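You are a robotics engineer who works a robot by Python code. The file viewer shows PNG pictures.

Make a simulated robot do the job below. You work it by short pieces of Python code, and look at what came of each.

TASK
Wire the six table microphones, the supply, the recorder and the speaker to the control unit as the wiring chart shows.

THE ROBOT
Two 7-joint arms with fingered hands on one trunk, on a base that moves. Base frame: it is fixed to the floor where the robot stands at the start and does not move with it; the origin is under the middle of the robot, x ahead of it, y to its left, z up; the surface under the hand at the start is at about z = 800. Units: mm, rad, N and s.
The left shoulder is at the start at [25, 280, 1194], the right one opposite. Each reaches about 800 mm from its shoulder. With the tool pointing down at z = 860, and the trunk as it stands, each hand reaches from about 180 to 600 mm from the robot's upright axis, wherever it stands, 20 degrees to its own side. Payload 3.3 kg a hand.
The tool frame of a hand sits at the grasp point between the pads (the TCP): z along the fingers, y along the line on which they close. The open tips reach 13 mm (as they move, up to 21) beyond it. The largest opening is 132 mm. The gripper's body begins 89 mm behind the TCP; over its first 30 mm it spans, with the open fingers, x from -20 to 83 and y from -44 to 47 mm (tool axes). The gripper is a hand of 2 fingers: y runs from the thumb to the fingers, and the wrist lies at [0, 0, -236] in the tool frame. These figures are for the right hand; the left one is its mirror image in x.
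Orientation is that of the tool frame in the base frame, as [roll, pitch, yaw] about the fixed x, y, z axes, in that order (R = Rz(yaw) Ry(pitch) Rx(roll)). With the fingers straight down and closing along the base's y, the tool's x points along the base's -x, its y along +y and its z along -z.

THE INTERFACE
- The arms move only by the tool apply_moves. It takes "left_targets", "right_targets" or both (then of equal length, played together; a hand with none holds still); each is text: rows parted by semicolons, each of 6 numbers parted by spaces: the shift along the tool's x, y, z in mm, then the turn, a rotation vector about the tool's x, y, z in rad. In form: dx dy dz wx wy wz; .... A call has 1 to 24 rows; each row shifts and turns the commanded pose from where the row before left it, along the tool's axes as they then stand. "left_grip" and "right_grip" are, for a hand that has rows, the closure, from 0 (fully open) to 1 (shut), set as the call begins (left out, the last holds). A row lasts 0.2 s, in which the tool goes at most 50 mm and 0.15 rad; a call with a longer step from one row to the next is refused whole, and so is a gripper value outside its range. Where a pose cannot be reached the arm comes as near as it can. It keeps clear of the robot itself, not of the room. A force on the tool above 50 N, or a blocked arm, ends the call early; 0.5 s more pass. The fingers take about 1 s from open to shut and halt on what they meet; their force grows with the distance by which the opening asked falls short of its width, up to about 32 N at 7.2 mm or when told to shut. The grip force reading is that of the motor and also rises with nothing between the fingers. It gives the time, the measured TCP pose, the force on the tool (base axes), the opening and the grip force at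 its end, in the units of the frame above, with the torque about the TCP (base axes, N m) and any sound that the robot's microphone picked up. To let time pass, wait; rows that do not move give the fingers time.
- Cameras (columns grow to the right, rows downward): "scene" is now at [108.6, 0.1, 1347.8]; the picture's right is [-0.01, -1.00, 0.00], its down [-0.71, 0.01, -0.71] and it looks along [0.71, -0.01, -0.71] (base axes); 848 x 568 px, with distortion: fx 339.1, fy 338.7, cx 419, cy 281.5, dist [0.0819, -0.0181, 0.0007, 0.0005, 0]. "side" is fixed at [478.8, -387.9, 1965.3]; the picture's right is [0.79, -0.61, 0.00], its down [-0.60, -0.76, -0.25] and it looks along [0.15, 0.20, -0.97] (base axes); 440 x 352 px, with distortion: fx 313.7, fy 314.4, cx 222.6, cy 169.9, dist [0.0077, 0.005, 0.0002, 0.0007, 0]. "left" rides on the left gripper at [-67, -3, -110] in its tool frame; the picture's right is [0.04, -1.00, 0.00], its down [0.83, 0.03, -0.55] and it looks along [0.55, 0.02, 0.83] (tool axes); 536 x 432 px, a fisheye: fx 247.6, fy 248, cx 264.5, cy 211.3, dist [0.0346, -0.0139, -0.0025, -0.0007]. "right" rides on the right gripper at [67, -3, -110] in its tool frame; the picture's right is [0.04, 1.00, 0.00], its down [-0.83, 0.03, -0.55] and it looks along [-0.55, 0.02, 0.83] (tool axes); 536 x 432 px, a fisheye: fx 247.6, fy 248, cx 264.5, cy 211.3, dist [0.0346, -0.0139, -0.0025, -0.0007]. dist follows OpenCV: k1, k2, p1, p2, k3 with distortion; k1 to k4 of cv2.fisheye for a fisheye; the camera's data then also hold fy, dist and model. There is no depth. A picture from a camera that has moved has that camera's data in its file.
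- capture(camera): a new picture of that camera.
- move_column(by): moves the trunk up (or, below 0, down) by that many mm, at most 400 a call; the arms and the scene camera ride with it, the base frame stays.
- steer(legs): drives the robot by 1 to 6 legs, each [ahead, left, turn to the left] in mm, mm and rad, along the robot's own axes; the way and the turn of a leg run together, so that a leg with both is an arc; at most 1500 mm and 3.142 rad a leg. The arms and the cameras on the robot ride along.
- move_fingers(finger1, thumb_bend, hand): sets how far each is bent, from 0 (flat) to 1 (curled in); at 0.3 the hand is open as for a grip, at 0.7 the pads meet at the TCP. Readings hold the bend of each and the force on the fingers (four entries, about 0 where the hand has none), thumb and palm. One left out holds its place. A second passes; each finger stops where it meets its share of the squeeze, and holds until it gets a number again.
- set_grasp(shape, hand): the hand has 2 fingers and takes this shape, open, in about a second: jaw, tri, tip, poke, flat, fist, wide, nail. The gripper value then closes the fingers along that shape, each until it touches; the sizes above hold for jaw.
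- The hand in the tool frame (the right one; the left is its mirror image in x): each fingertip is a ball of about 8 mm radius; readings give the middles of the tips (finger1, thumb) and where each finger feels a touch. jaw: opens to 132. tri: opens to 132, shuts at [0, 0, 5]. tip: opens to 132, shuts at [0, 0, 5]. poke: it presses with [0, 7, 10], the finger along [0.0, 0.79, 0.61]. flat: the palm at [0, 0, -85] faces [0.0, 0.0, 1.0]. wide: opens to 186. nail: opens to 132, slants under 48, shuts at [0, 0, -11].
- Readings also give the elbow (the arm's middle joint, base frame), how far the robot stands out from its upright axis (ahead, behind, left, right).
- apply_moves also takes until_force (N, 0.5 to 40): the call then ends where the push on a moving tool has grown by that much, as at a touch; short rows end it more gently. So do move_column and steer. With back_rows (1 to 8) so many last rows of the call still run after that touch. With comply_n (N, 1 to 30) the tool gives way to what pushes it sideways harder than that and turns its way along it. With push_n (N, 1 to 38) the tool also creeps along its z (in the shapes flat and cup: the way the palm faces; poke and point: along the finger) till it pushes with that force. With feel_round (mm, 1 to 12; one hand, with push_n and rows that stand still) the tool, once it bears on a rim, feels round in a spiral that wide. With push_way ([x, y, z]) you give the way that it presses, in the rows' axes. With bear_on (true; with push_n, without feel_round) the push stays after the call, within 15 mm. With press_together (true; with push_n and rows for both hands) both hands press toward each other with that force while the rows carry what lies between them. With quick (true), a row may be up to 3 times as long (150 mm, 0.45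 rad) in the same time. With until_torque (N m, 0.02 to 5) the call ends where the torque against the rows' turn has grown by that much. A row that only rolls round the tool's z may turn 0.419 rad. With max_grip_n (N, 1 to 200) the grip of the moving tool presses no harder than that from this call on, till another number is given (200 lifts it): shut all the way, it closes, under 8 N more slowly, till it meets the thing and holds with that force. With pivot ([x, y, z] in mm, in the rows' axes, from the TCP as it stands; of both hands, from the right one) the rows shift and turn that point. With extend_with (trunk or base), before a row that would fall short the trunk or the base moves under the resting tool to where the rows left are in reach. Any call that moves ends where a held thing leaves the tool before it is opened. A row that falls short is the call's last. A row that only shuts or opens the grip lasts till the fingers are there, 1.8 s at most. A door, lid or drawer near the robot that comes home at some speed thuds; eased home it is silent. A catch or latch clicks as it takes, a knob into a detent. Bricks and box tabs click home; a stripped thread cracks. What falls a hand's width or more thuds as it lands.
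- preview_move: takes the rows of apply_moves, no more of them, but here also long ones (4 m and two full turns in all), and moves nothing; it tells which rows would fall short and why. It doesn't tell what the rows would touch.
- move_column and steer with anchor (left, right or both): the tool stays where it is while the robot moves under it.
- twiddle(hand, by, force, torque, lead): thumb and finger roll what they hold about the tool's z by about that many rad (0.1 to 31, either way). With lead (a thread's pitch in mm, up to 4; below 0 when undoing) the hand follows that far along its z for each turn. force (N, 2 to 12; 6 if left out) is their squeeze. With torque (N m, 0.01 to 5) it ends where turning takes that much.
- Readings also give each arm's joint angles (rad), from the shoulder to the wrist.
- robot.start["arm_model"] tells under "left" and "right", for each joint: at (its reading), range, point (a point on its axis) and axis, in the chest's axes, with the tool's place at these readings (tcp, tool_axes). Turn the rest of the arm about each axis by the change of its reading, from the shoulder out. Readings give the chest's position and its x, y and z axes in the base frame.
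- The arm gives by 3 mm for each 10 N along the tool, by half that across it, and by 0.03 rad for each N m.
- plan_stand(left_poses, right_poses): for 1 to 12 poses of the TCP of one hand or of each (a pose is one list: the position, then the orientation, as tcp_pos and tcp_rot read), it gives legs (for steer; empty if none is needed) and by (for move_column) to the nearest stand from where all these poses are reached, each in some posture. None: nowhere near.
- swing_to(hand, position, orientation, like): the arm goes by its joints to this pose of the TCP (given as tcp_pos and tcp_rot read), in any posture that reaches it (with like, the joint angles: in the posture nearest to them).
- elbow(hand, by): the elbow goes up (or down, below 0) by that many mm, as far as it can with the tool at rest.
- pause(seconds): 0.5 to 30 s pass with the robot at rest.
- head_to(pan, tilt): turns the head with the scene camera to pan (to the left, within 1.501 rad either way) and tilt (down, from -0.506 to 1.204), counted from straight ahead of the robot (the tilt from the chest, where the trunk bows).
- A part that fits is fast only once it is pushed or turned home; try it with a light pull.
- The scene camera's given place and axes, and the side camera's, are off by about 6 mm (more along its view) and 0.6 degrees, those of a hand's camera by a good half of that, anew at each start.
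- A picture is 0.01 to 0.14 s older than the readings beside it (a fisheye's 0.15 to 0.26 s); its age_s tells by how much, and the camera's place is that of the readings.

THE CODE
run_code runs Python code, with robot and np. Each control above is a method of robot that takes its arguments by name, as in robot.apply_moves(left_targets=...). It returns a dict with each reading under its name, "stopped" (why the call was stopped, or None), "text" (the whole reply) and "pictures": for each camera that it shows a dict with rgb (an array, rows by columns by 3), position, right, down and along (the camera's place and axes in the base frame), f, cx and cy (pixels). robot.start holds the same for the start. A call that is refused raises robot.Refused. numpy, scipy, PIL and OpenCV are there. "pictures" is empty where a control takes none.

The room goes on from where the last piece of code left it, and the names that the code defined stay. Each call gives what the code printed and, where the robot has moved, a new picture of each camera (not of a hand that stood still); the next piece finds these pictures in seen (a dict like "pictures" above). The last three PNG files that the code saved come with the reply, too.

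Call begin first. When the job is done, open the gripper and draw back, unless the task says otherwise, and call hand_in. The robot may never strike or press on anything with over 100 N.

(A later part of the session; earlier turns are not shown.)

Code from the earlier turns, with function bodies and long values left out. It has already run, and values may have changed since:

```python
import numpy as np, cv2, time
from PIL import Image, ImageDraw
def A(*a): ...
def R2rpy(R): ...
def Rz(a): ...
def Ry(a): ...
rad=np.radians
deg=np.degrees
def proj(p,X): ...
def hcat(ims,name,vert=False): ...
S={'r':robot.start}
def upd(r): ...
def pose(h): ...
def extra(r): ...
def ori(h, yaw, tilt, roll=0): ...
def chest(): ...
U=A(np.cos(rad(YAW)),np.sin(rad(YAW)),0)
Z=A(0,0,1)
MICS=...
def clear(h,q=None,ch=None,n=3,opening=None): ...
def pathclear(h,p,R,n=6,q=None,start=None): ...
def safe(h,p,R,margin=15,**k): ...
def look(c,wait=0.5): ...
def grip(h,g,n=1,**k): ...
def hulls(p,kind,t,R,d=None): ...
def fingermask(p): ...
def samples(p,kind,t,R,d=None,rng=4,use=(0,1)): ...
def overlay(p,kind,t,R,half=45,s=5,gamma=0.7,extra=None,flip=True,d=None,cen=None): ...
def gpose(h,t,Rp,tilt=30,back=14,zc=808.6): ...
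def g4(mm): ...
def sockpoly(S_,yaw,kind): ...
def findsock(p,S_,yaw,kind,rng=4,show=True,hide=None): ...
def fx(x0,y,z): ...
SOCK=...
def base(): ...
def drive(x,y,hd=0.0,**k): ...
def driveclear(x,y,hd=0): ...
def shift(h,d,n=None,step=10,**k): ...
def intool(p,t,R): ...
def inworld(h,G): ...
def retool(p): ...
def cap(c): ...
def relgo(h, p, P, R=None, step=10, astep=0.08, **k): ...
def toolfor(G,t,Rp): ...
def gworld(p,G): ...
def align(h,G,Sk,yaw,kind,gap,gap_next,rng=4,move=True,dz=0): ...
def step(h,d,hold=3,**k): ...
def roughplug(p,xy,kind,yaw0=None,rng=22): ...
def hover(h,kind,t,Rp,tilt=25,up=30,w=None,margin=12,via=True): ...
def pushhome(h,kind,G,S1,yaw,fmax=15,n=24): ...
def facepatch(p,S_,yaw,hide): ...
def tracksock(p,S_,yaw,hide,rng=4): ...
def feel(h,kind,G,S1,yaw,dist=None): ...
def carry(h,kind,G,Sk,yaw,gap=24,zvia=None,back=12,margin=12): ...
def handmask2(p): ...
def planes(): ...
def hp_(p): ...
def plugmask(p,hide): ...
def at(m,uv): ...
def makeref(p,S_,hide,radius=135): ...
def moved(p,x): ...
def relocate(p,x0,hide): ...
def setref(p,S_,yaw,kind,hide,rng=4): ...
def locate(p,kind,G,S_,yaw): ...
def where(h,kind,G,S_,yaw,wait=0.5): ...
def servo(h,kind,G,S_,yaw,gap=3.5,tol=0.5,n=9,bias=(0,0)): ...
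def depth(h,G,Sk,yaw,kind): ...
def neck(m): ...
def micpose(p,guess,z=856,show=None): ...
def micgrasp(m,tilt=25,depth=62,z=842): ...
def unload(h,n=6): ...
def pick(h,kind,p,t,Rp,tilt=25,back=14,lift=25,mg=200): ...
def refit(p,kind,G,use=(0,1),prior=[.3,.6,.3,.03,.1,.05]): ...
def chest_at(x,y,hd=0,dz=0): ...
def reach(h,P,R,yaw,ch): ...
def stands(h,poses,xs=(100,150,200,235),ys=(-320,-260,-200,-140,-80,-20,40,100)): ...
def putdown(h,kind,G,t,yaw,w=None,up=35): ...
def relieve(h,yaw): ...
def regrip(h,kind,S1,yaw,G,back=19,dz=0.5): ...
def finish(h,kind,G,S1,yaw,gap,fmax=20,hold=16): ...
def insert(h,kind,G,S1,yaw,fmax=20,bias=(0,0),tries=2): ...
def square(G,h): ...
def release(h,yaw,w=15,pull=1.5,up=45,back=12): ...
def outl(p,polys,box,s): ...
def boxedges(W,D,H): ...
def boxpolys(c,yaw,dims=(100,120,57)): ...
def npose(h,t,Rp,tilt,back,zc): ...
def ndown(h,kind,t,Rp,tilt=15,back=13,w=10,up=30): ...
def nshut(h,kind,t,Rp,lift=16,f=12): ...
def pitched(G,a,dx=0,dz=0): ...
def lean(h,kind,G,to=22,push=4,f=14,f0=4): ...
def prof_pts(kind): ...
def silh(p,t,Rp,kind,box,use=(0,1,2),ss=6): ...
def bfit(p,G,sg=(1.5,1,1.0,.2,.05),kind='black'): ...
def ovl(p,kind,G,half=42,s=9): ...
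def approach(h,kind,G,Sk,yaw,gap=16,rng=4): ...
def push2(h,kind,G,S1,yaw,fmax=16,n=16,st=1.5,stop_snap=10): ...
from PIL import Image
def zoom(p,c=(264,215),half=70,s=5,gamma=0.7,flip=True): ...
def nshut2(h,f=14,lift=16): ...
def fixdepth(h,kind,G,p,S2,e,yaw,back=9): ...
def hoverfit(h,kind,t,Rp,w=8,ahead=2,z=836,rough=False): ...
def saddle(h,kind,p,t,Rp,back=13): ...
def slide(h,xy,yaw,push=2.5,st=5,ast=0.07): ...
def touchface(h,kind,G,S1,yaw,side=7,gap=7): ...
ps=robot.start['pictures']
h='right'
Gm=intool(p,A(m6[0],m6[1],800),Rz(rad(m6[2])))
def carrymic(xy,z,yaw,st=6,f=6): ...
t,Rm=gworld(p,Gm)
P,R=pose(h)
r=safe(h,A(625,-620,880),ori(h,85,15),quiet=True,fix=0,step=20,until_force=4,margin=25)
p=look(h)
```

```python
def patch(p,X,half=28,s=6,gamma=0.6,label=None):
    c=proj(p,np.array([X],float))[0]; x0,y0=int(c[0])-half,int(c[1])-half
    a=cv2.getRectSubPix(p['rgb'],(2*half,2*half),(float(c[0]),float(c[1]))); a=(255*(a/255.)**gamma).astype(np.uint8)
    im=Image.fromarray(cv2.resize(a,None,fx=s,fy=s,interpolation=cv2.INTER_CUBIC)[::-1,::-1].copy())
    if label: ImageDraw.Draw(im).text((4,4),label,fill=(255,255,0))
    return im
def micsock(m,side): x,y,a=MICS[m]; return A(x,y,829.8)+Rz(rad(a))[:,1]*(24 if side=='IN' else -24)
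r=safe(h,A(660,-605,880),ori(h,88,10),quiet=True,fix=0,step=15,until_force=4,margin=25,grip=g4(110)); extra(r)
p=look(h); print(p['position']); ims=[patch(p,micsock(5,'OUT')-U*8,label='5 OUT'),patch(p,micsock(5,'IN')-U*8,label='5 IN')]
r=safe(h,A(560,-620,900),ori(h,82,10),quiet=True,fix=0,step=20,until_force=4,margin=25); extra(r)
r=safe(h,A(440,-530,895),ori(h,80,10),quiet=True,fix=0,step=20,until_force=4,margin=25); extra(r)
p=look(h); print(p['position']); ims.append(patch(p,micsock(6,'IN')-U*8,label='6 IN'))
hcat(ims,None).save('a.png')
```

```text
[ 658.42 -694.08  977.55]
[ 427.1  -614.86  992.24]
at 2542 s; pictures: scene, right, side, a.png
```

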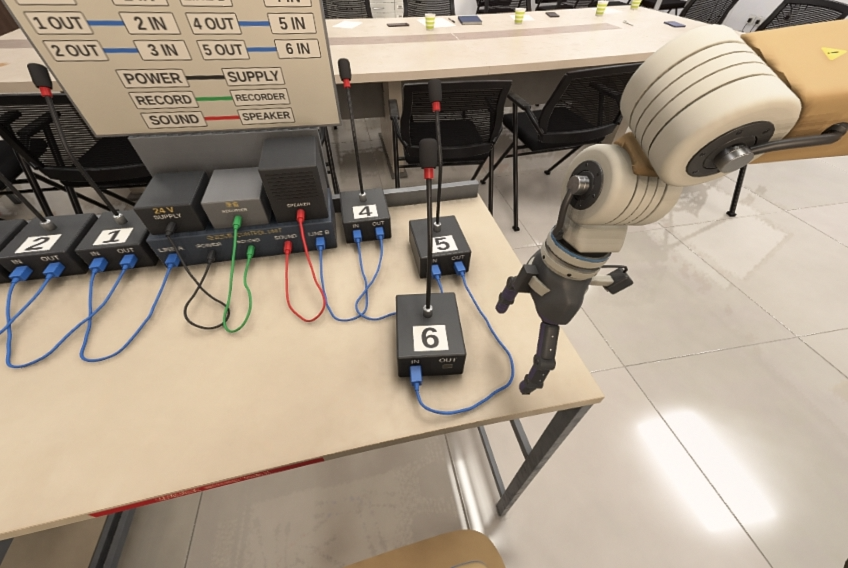

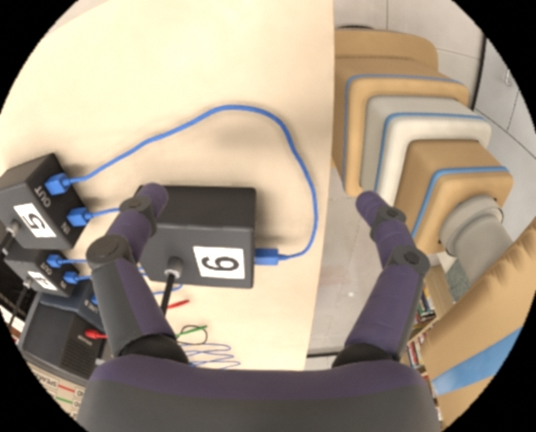

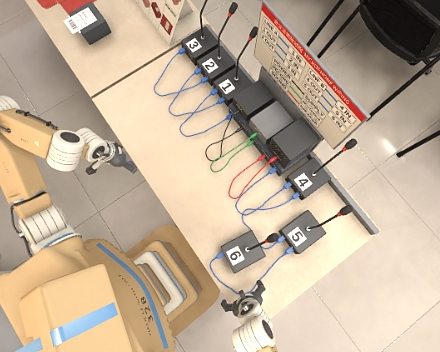

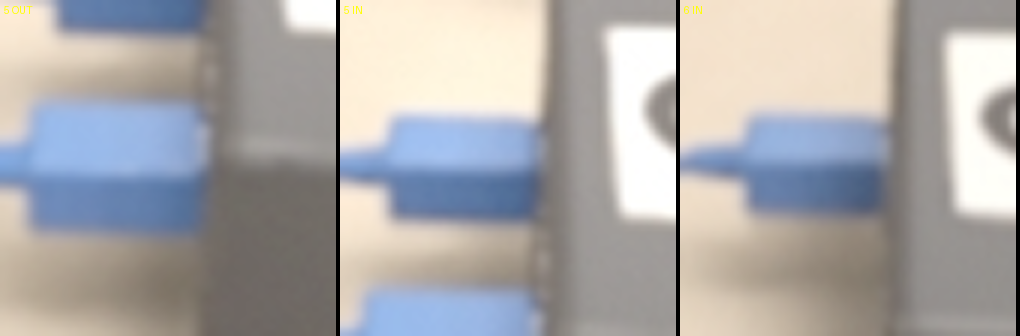

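```python
r=safe(h,A(440,-640,960),ori(h,30,8),quiet=True,fix=0,step=20,until_force=4,margin=25); extra(r)
b=base(); r=safe(h,A(b[0]+290,b[1]-390,1000),ori(h,-30,5),quiet=True,fix=0,step=25,margin=25,grip=0.0); extra(r)
upd(robot.head_to(pan=0.0,tilt=0.782))
print(driveclear(170,-310),driveclear(228,-305))
r=drive(228,-305,-0.0)
h='left'; upd(robot.set_grasp(shape='jaw',hand='left')); r=grip(h,g4(70),n=2)
def sidelook(x,y,z,lean_=15,yaw=-90):
    R=Ry(rad(-lean_))@ori(h,yaw,0); return A(x,y,z),R
P,R=sidelook(800,-60,990,20); print(R[:,2],pathclear(h,P,R))
for args in [(815,-60,990,20),(805,-200,1010,20),(800,-330,900,25),(840,150,900,15),(845,265,900,15),(850,380,900,15)]:
    P,R=sidelook(*args); m,q=reach(h,P,R,-90,chest()); print(args,'%.2f'%m,clear(h,q,n=2),P+R@A(-67,0,-110))
```

```text
(197, 'f1', 'neck6', 'right') (182, 'f1', 'neck6', 'right')
base [227.7, -306.8, 0.005] None
[ 0.34  0.   -0.94] ((114, 'f2', 'chart', np.float64(1.0)), array([ 2.3 ,  0.2 , -2.43,  1.21, -0.9 ,  0.57, -0.51]), np.float64(0.0014653750001948828))
(815, -60, 990, 20) 0.18 [(99, 'f2', 'chart'), (126, 'f2', 'speaker')] [ 777.38    7.   1093.37]
(805, -200, 1010, 20) -0.02 [(37, 'f2', 'speaker'), (103, 'f2', 'chart')] [ 767.38 -133.   1113.37]
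(800, -330, 900, 25) -0.22 [(20, 'f2', 'speaker'), (78, 'f2', 'neck4')] [ 753.51 -263.    999.69]
(840, 150, 900, 15) -0.15 [(57, 'f2', 'neck1'), (62, 'f2', 'neck2')] [ 811.53  217.   1006.25]
(845, 265, 900, 15) -0.51 [(64, 'f2', 'neck2'), (87, 'f2', 'neck3')] [ 816.53  332.   1006.25]
(850, 380, 900, 15) -1.00 [(74, 'f2', 'mailer'), (80, 'f2', 'neck3')] [ 821.53  447.   1006.25]
at 2556 s; pictures: scene, right, left, side
```

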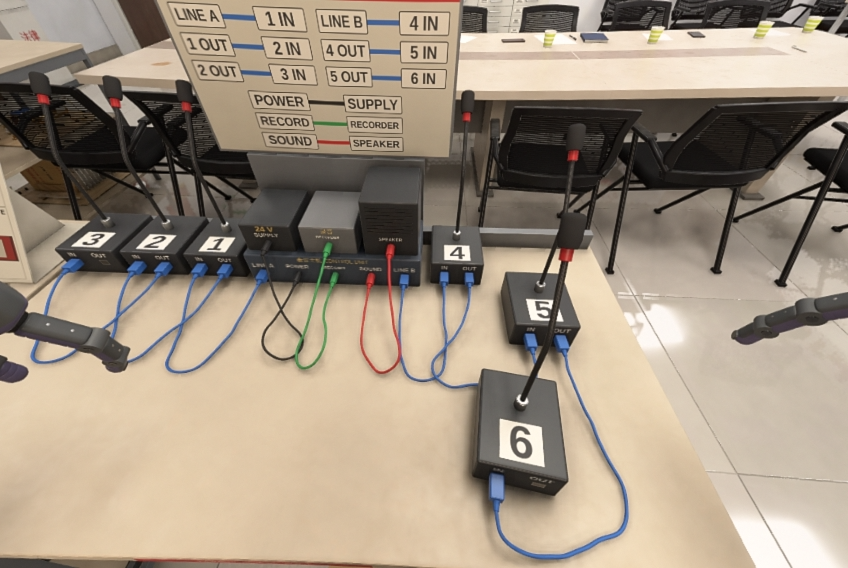

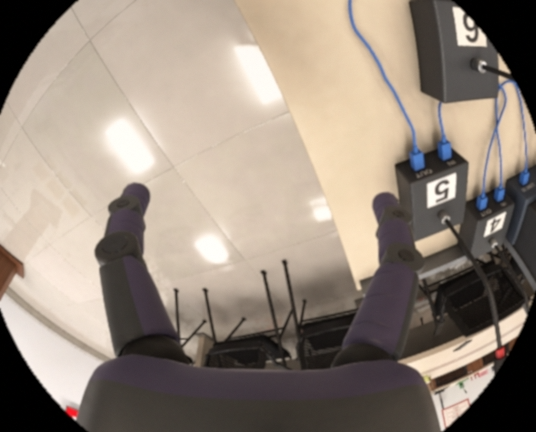

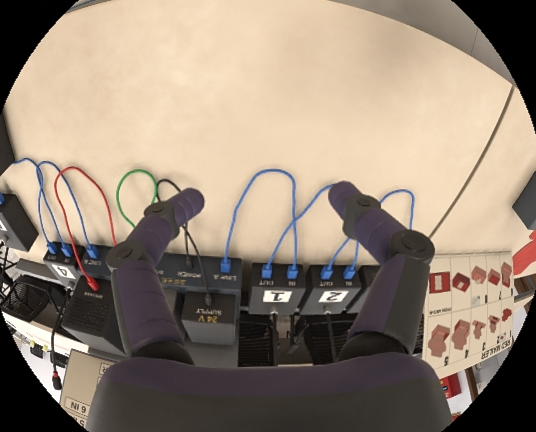

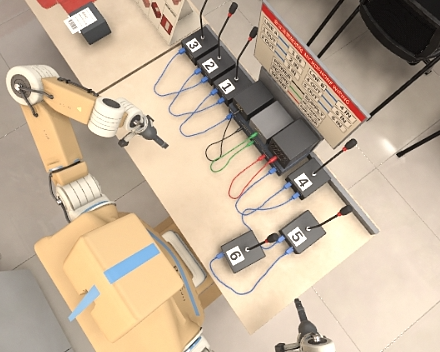

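```python
print({k:np.round(v,1).tolist() for k,v in SOCK.items()})
r=safe(h,A(690,-20,990),ori(h,-60,0),quiet=True,fix=0,margin=25); extra(r)
P,R=sidelook(815,-20,980,18); r=safe(h,P,R,quiet=True,fix=0,margin=25,until_force=4,step=20); extra(r); p1=look(h); print(p1['position'])
P,R=sidelook(795,-130,985,18); r=safe(h,P,R,quiet=True,fix=0,margin=25,until_force=4,step=20); extra(r); p2=look(h); print(p2['position'])
SK=dict(SOCK); SK['SUPPLY']=A(831,-30,894); SK['SPEAKER']=A(823,-250,894)
row1=hcat([patch(p1,SK[k]-U*10,24,5,label=k) for k in ('1OUT','A','SUPPLY','POWER','RECORDER','RECORD')],None)
row2=hcat([patch(p2,SK[k]-U*10,24,5,label=k) for k in ('RECORDER','RECORD','SOUND','SPEAKER','B','4IN')],None)
hcat([row1,row2],None,vert=True).save('a.png')
```

```text
{'A': [823.0, -5.0, 829.8], 'POWER': [820.5, -69.5, 829.8], 'RECORD': [817.8, -139.5, 829.8], 'SOUND': [815.0, -210.3, 829.8], 'B': [812.5, -275.0, 829.8], '1IN': [837.8, 118.0, 829.8], '1OUT': [835.9, 70.0, 829.8], '2IN': [842.2, 232.0, 829.8], '2OUT': [840.4, 184.0, 829.8], '3IN': [846.7, 346.0, 829.8], '4IN': [819.5, -352.0, 829.8], '4OUT': [817.6, -399.5, 829.8], 'SUPPLY': [832.0, -33.0, 891.0], 'SPEAKER': [823.6, -250.0, 891.0], '5IN': [814.6, -475.7, 829.8], '5OUT': [812.8, -523.7, 829.8], '6IN': [809.6, -604.5, 829.8], 'RECORDER': [827.9, -138.2, 892.5]}
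[ 781.56   48.11 1087.74]
[ 762.18  -60.06 1094.41]
at 2571 s; pictures: scene, left, side, a.png
```

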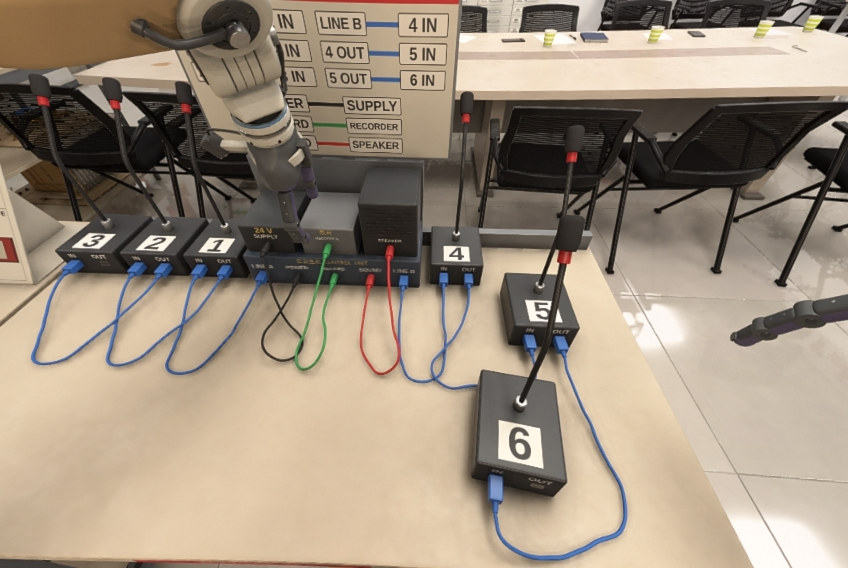

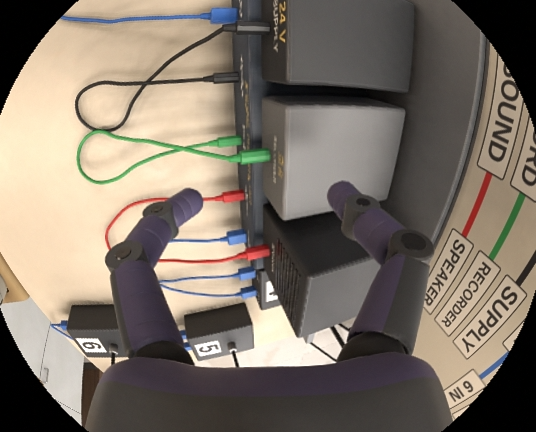

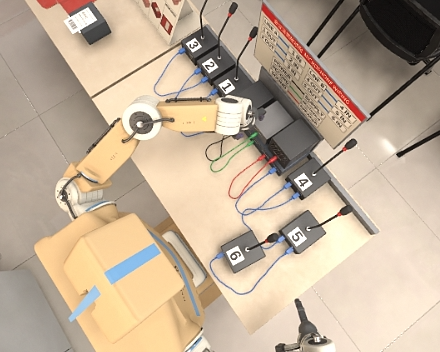

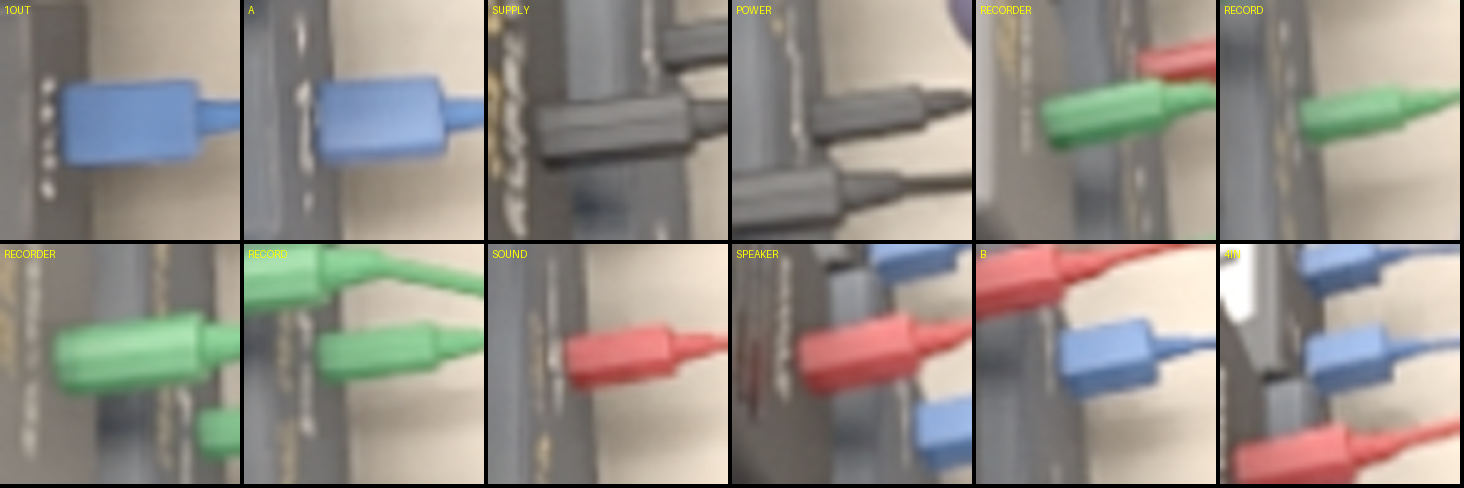

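```python
P,R=sidelook(740,-20,985,18); r=safe(h,P,R,quiet=True,fix=0,margin=25,step=25); extra(r)
for y0 in (-307,-220):
  for args in [(825,120,920,18),(825,200,920,20),(820,260,920,22),(810,300,920,25)]:
    P,R=sidelook(*args); m,q=reach(h,P,R,-90,chest_at(230,y0)); print(y0,args,'%.2f'%m,clear(h,q,chest_at(230,y0),n=2),P+R@A(-67,0,-110))
print(driveclear(228,-220))
```

```text
-307 (825, 120, 920, 18) 0.00 [(44, 'f2', 'neck1'), (88, 'f2', 'neck2')] [ 791.01  187.   1024.62]
-307 (825, 200, 920, 20) -0.03 [(41, 'f2', 'neck2'), (106, 'f2', 'neck1')] [ 787.38  267.   1023.37]
-307 (820, 260, 920, 22) -0.11 [(70, 'f2', 'neck2'), (81, 'f2', 'neck3')] [ 778.79  327.   1021.99]
-307 (810, 300, 920, 25) -0.11 [(71, 'f2', 'neck3'), (105, 'f2', 'neck2')] [ 763.51  367.   1019.69]
-220 (825, 120, 920, 18) 0.08 [(44, 'f2', 'neck1'), (88, 'f2', 'neck2')] [ 791.01  187.   1024.62]
-220 (825, 200, 920, 20) 0.00 [(41, 'f2', 'neck2'), (106, 'f2', 'neck1')] [ 787.38  267.   1023.37]
-220 (820, 260, 920, 22) 0.00 [(67, 'f2', 'neck2'), (74, 'f2', 'neck3')] [ 778.79  327.   1021.99]
-220 (810, 300, 920, 25) 0.00 [(63, 'f2', 'neck3'), (104, 'f2', 'mailer')] [ 763.51  367.   1019.69]
(98, 'f1', 'neck6', 'right')
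at 2572 s; pictures: scene, left, side
```

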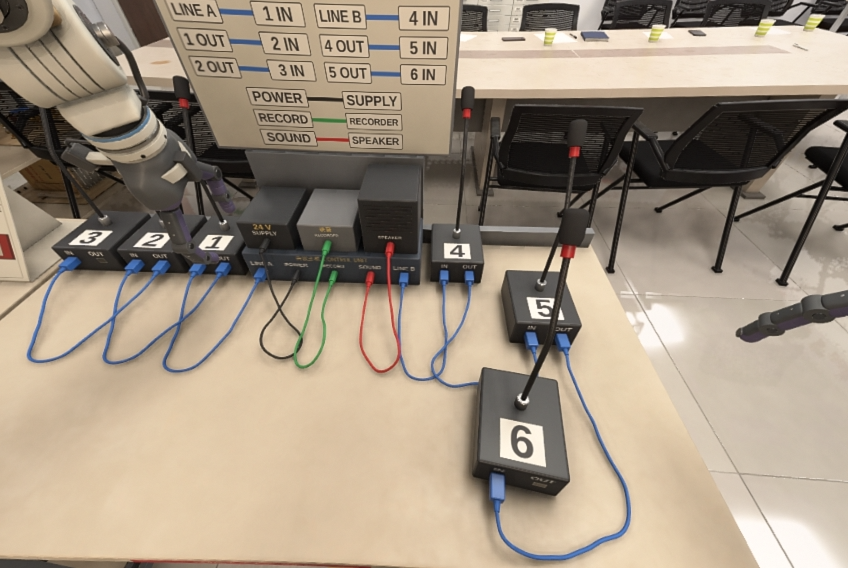

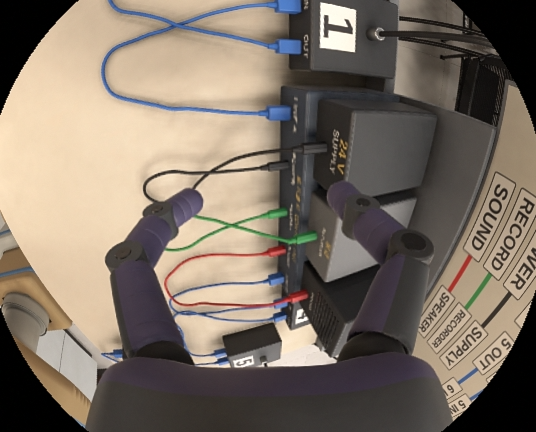

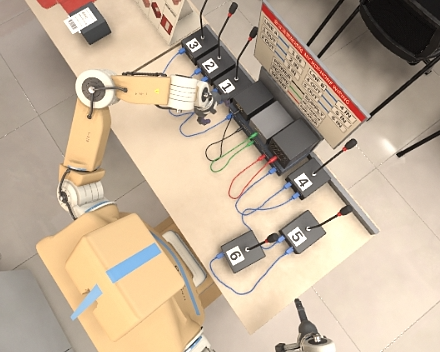

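```python
P,R=sidelook(770,140,940,20); r=safe(h,P,R,quiet=True,fix=0,margin=30,step=25,until_force=4); extra(r)
P,R=sidelook(812,150,925,20); r=safe(h,P,R,quiet=True,fix=0,margin=30,step=15,until_force=4); extra(r); p1=look(h); print(p1['position'])
P,R=sidelook(775,200,925,22); r=safe(h,P,R,quiet=True,fix=0,margin=30,step=20,until_force=4); extra(r)
try:
    P,R=sidelook(790,265,925,22); r=safe(h,P,R,quiet=True,fix=0,margin=30,step=15,until_force=4); extra(r)
except RuntimeError as ex: print(ex)
p3=look(h); print(p3['position'])
row1=hcat([patch(p1,SK[k]-U*10,26,5,label=k) for k in ('1OUT','1IN','2OUT','2IN')],None)
row2=hcat([patch(p3,SK[k]-U*10,26,5,label=k) for k in ('2OUT','2IN','3IN')]+[patch(p2,SK['4OUT']-U*10,13,10,label='4OUT')],None)
hcat([row1,row2],None,vert=True).save('a.png')
```

```text
[ 775.74  218.13 1033.28]
[ 751.04  331.33 1030.95]
at 2590 s; pictures: scene, left, side, a.png
```

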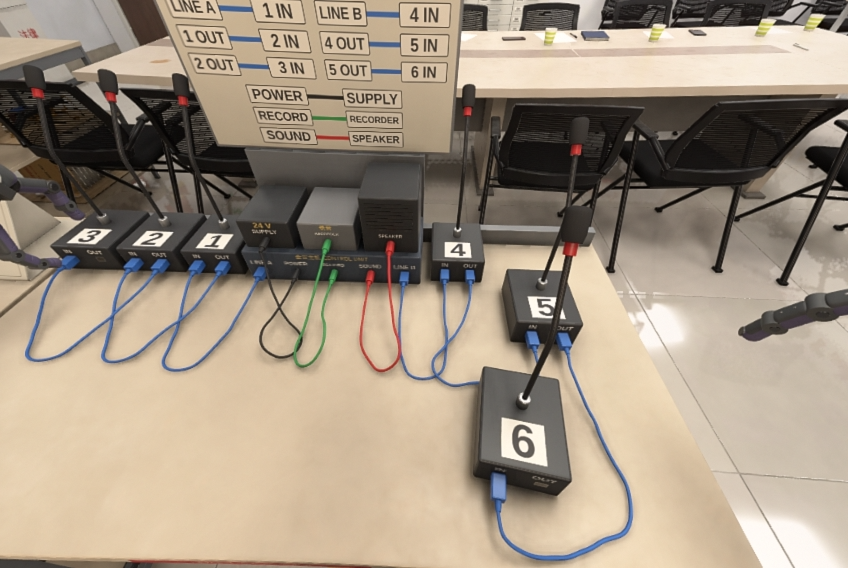

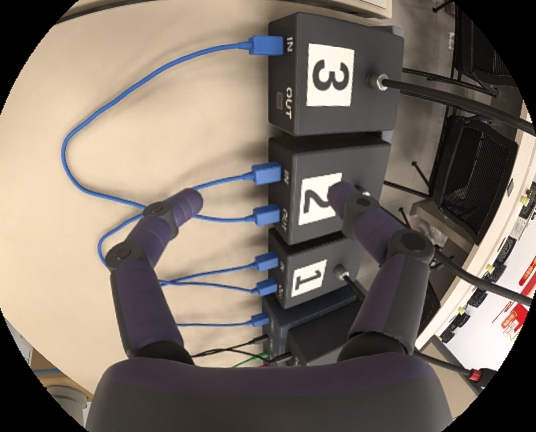

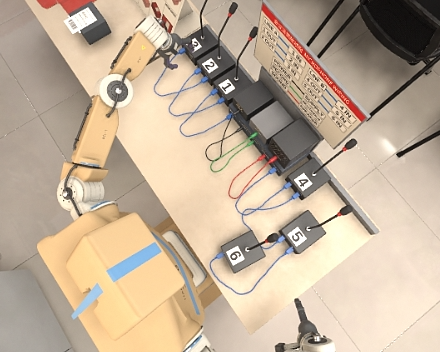

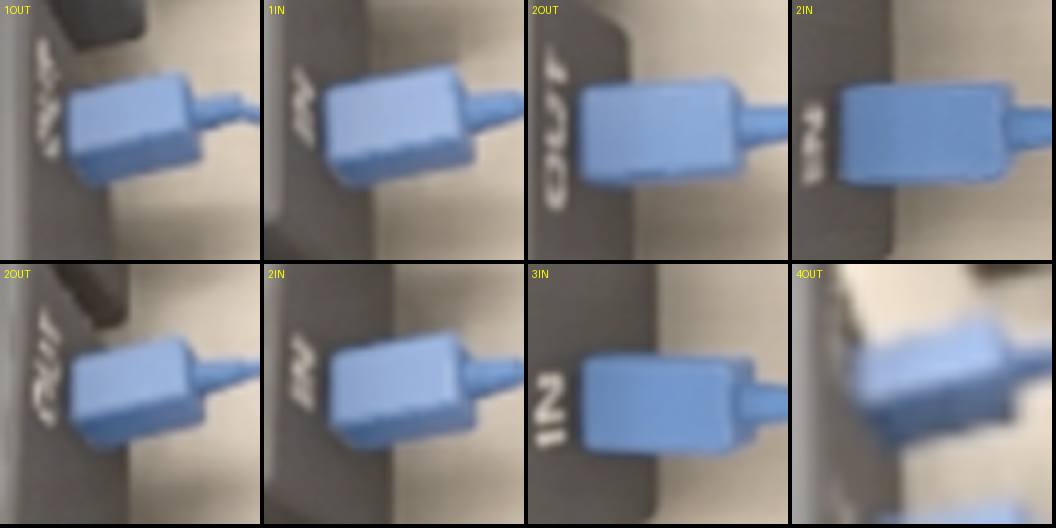

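```python
P,R=sidelook(690,200,960,15); r=safe(h,P,R,quiet=True,fix=0,margin=30,step=25); extra(r)
b=base(); r=safe(h,A(b[0]+320,b[1]+350,1000),ori(h,-10,8),quiet=True,fix=0,margin=30,grip=0.0); extra(r)
r=drive(20,-305,0.0)
r=upd(robot.pause(seconds=3)); print(r['left_opening'],r['right_opening'],r['left_tcp_pos'],r['right_tcp_pos'],r['left_contact_force'],r['right_contact_force']); extra(r)
upd(robot.head_to(pan=0.15,tilt=0.6))
pz=cap('side')
a=Image.fromarray(ps['side']['rgb']).resize((880,704),Image.LANCZOS); b_=Image.fromarray(pz['rgb']).resize((880,704),Image.LANCZOS)
hcat([a.crop((60,0,860,704)),Image.blend(a,b_,0.5).crop((60,0,860,704))],None).resize((1400,616),Image.LANCZOS).save('a.png')
```

```text
base [23.9, -302.8, -0.003] None
130.8 131.7 [349.0, 46.4, 995.1] [315.9, -694.1, 1001.4] [0.3, 0.5, -0.5] [0.0, 0.4, -0.1]
at 2602 s; pictures: scene, right, left, side, a.png
```

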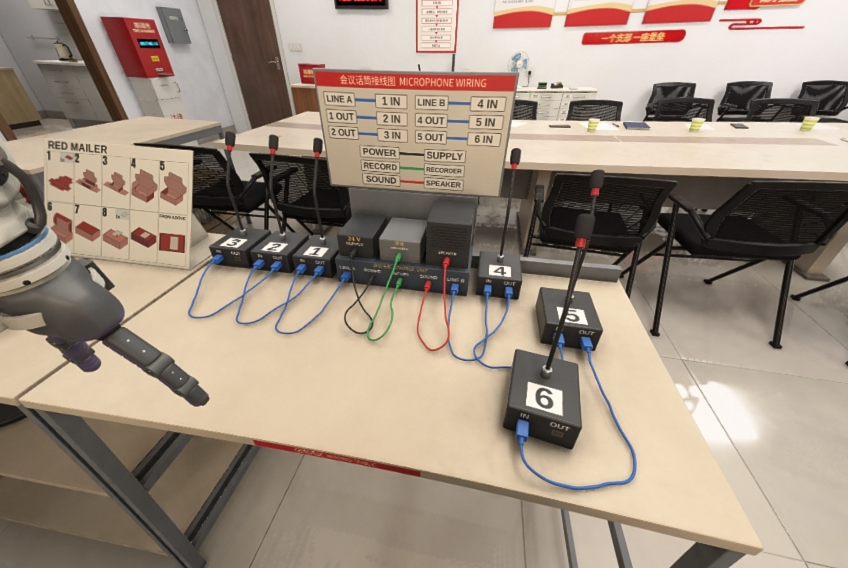

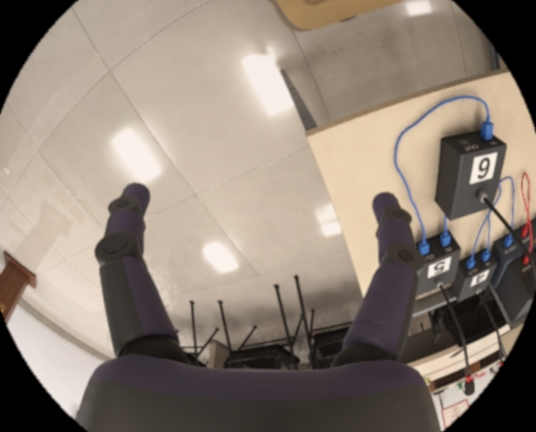

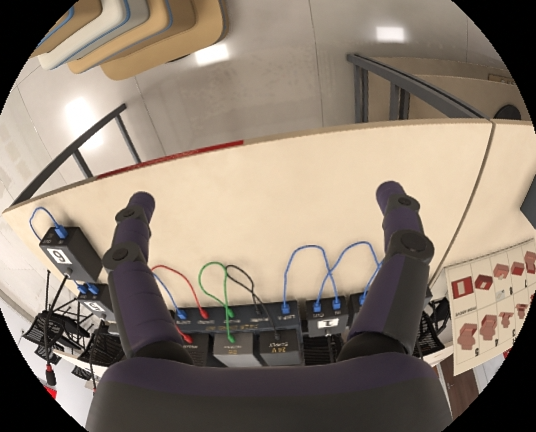

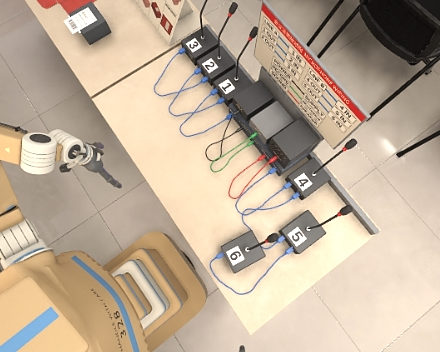

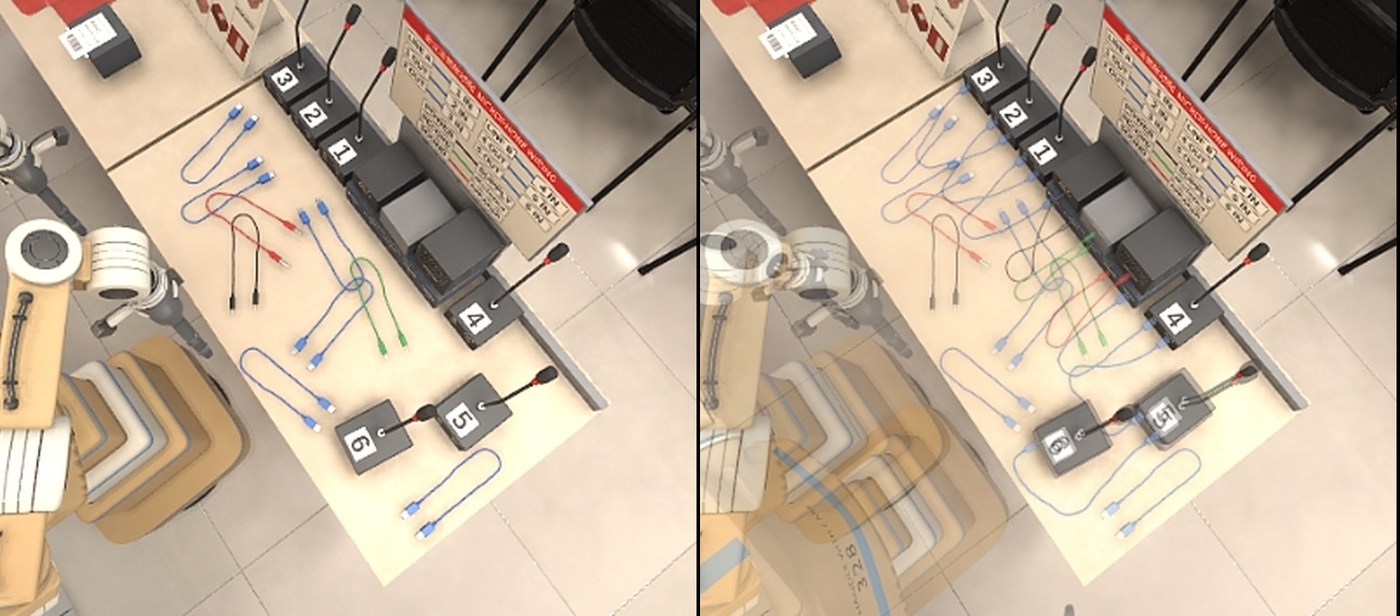

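Request:
hand_in()

```text
Handed in.
```

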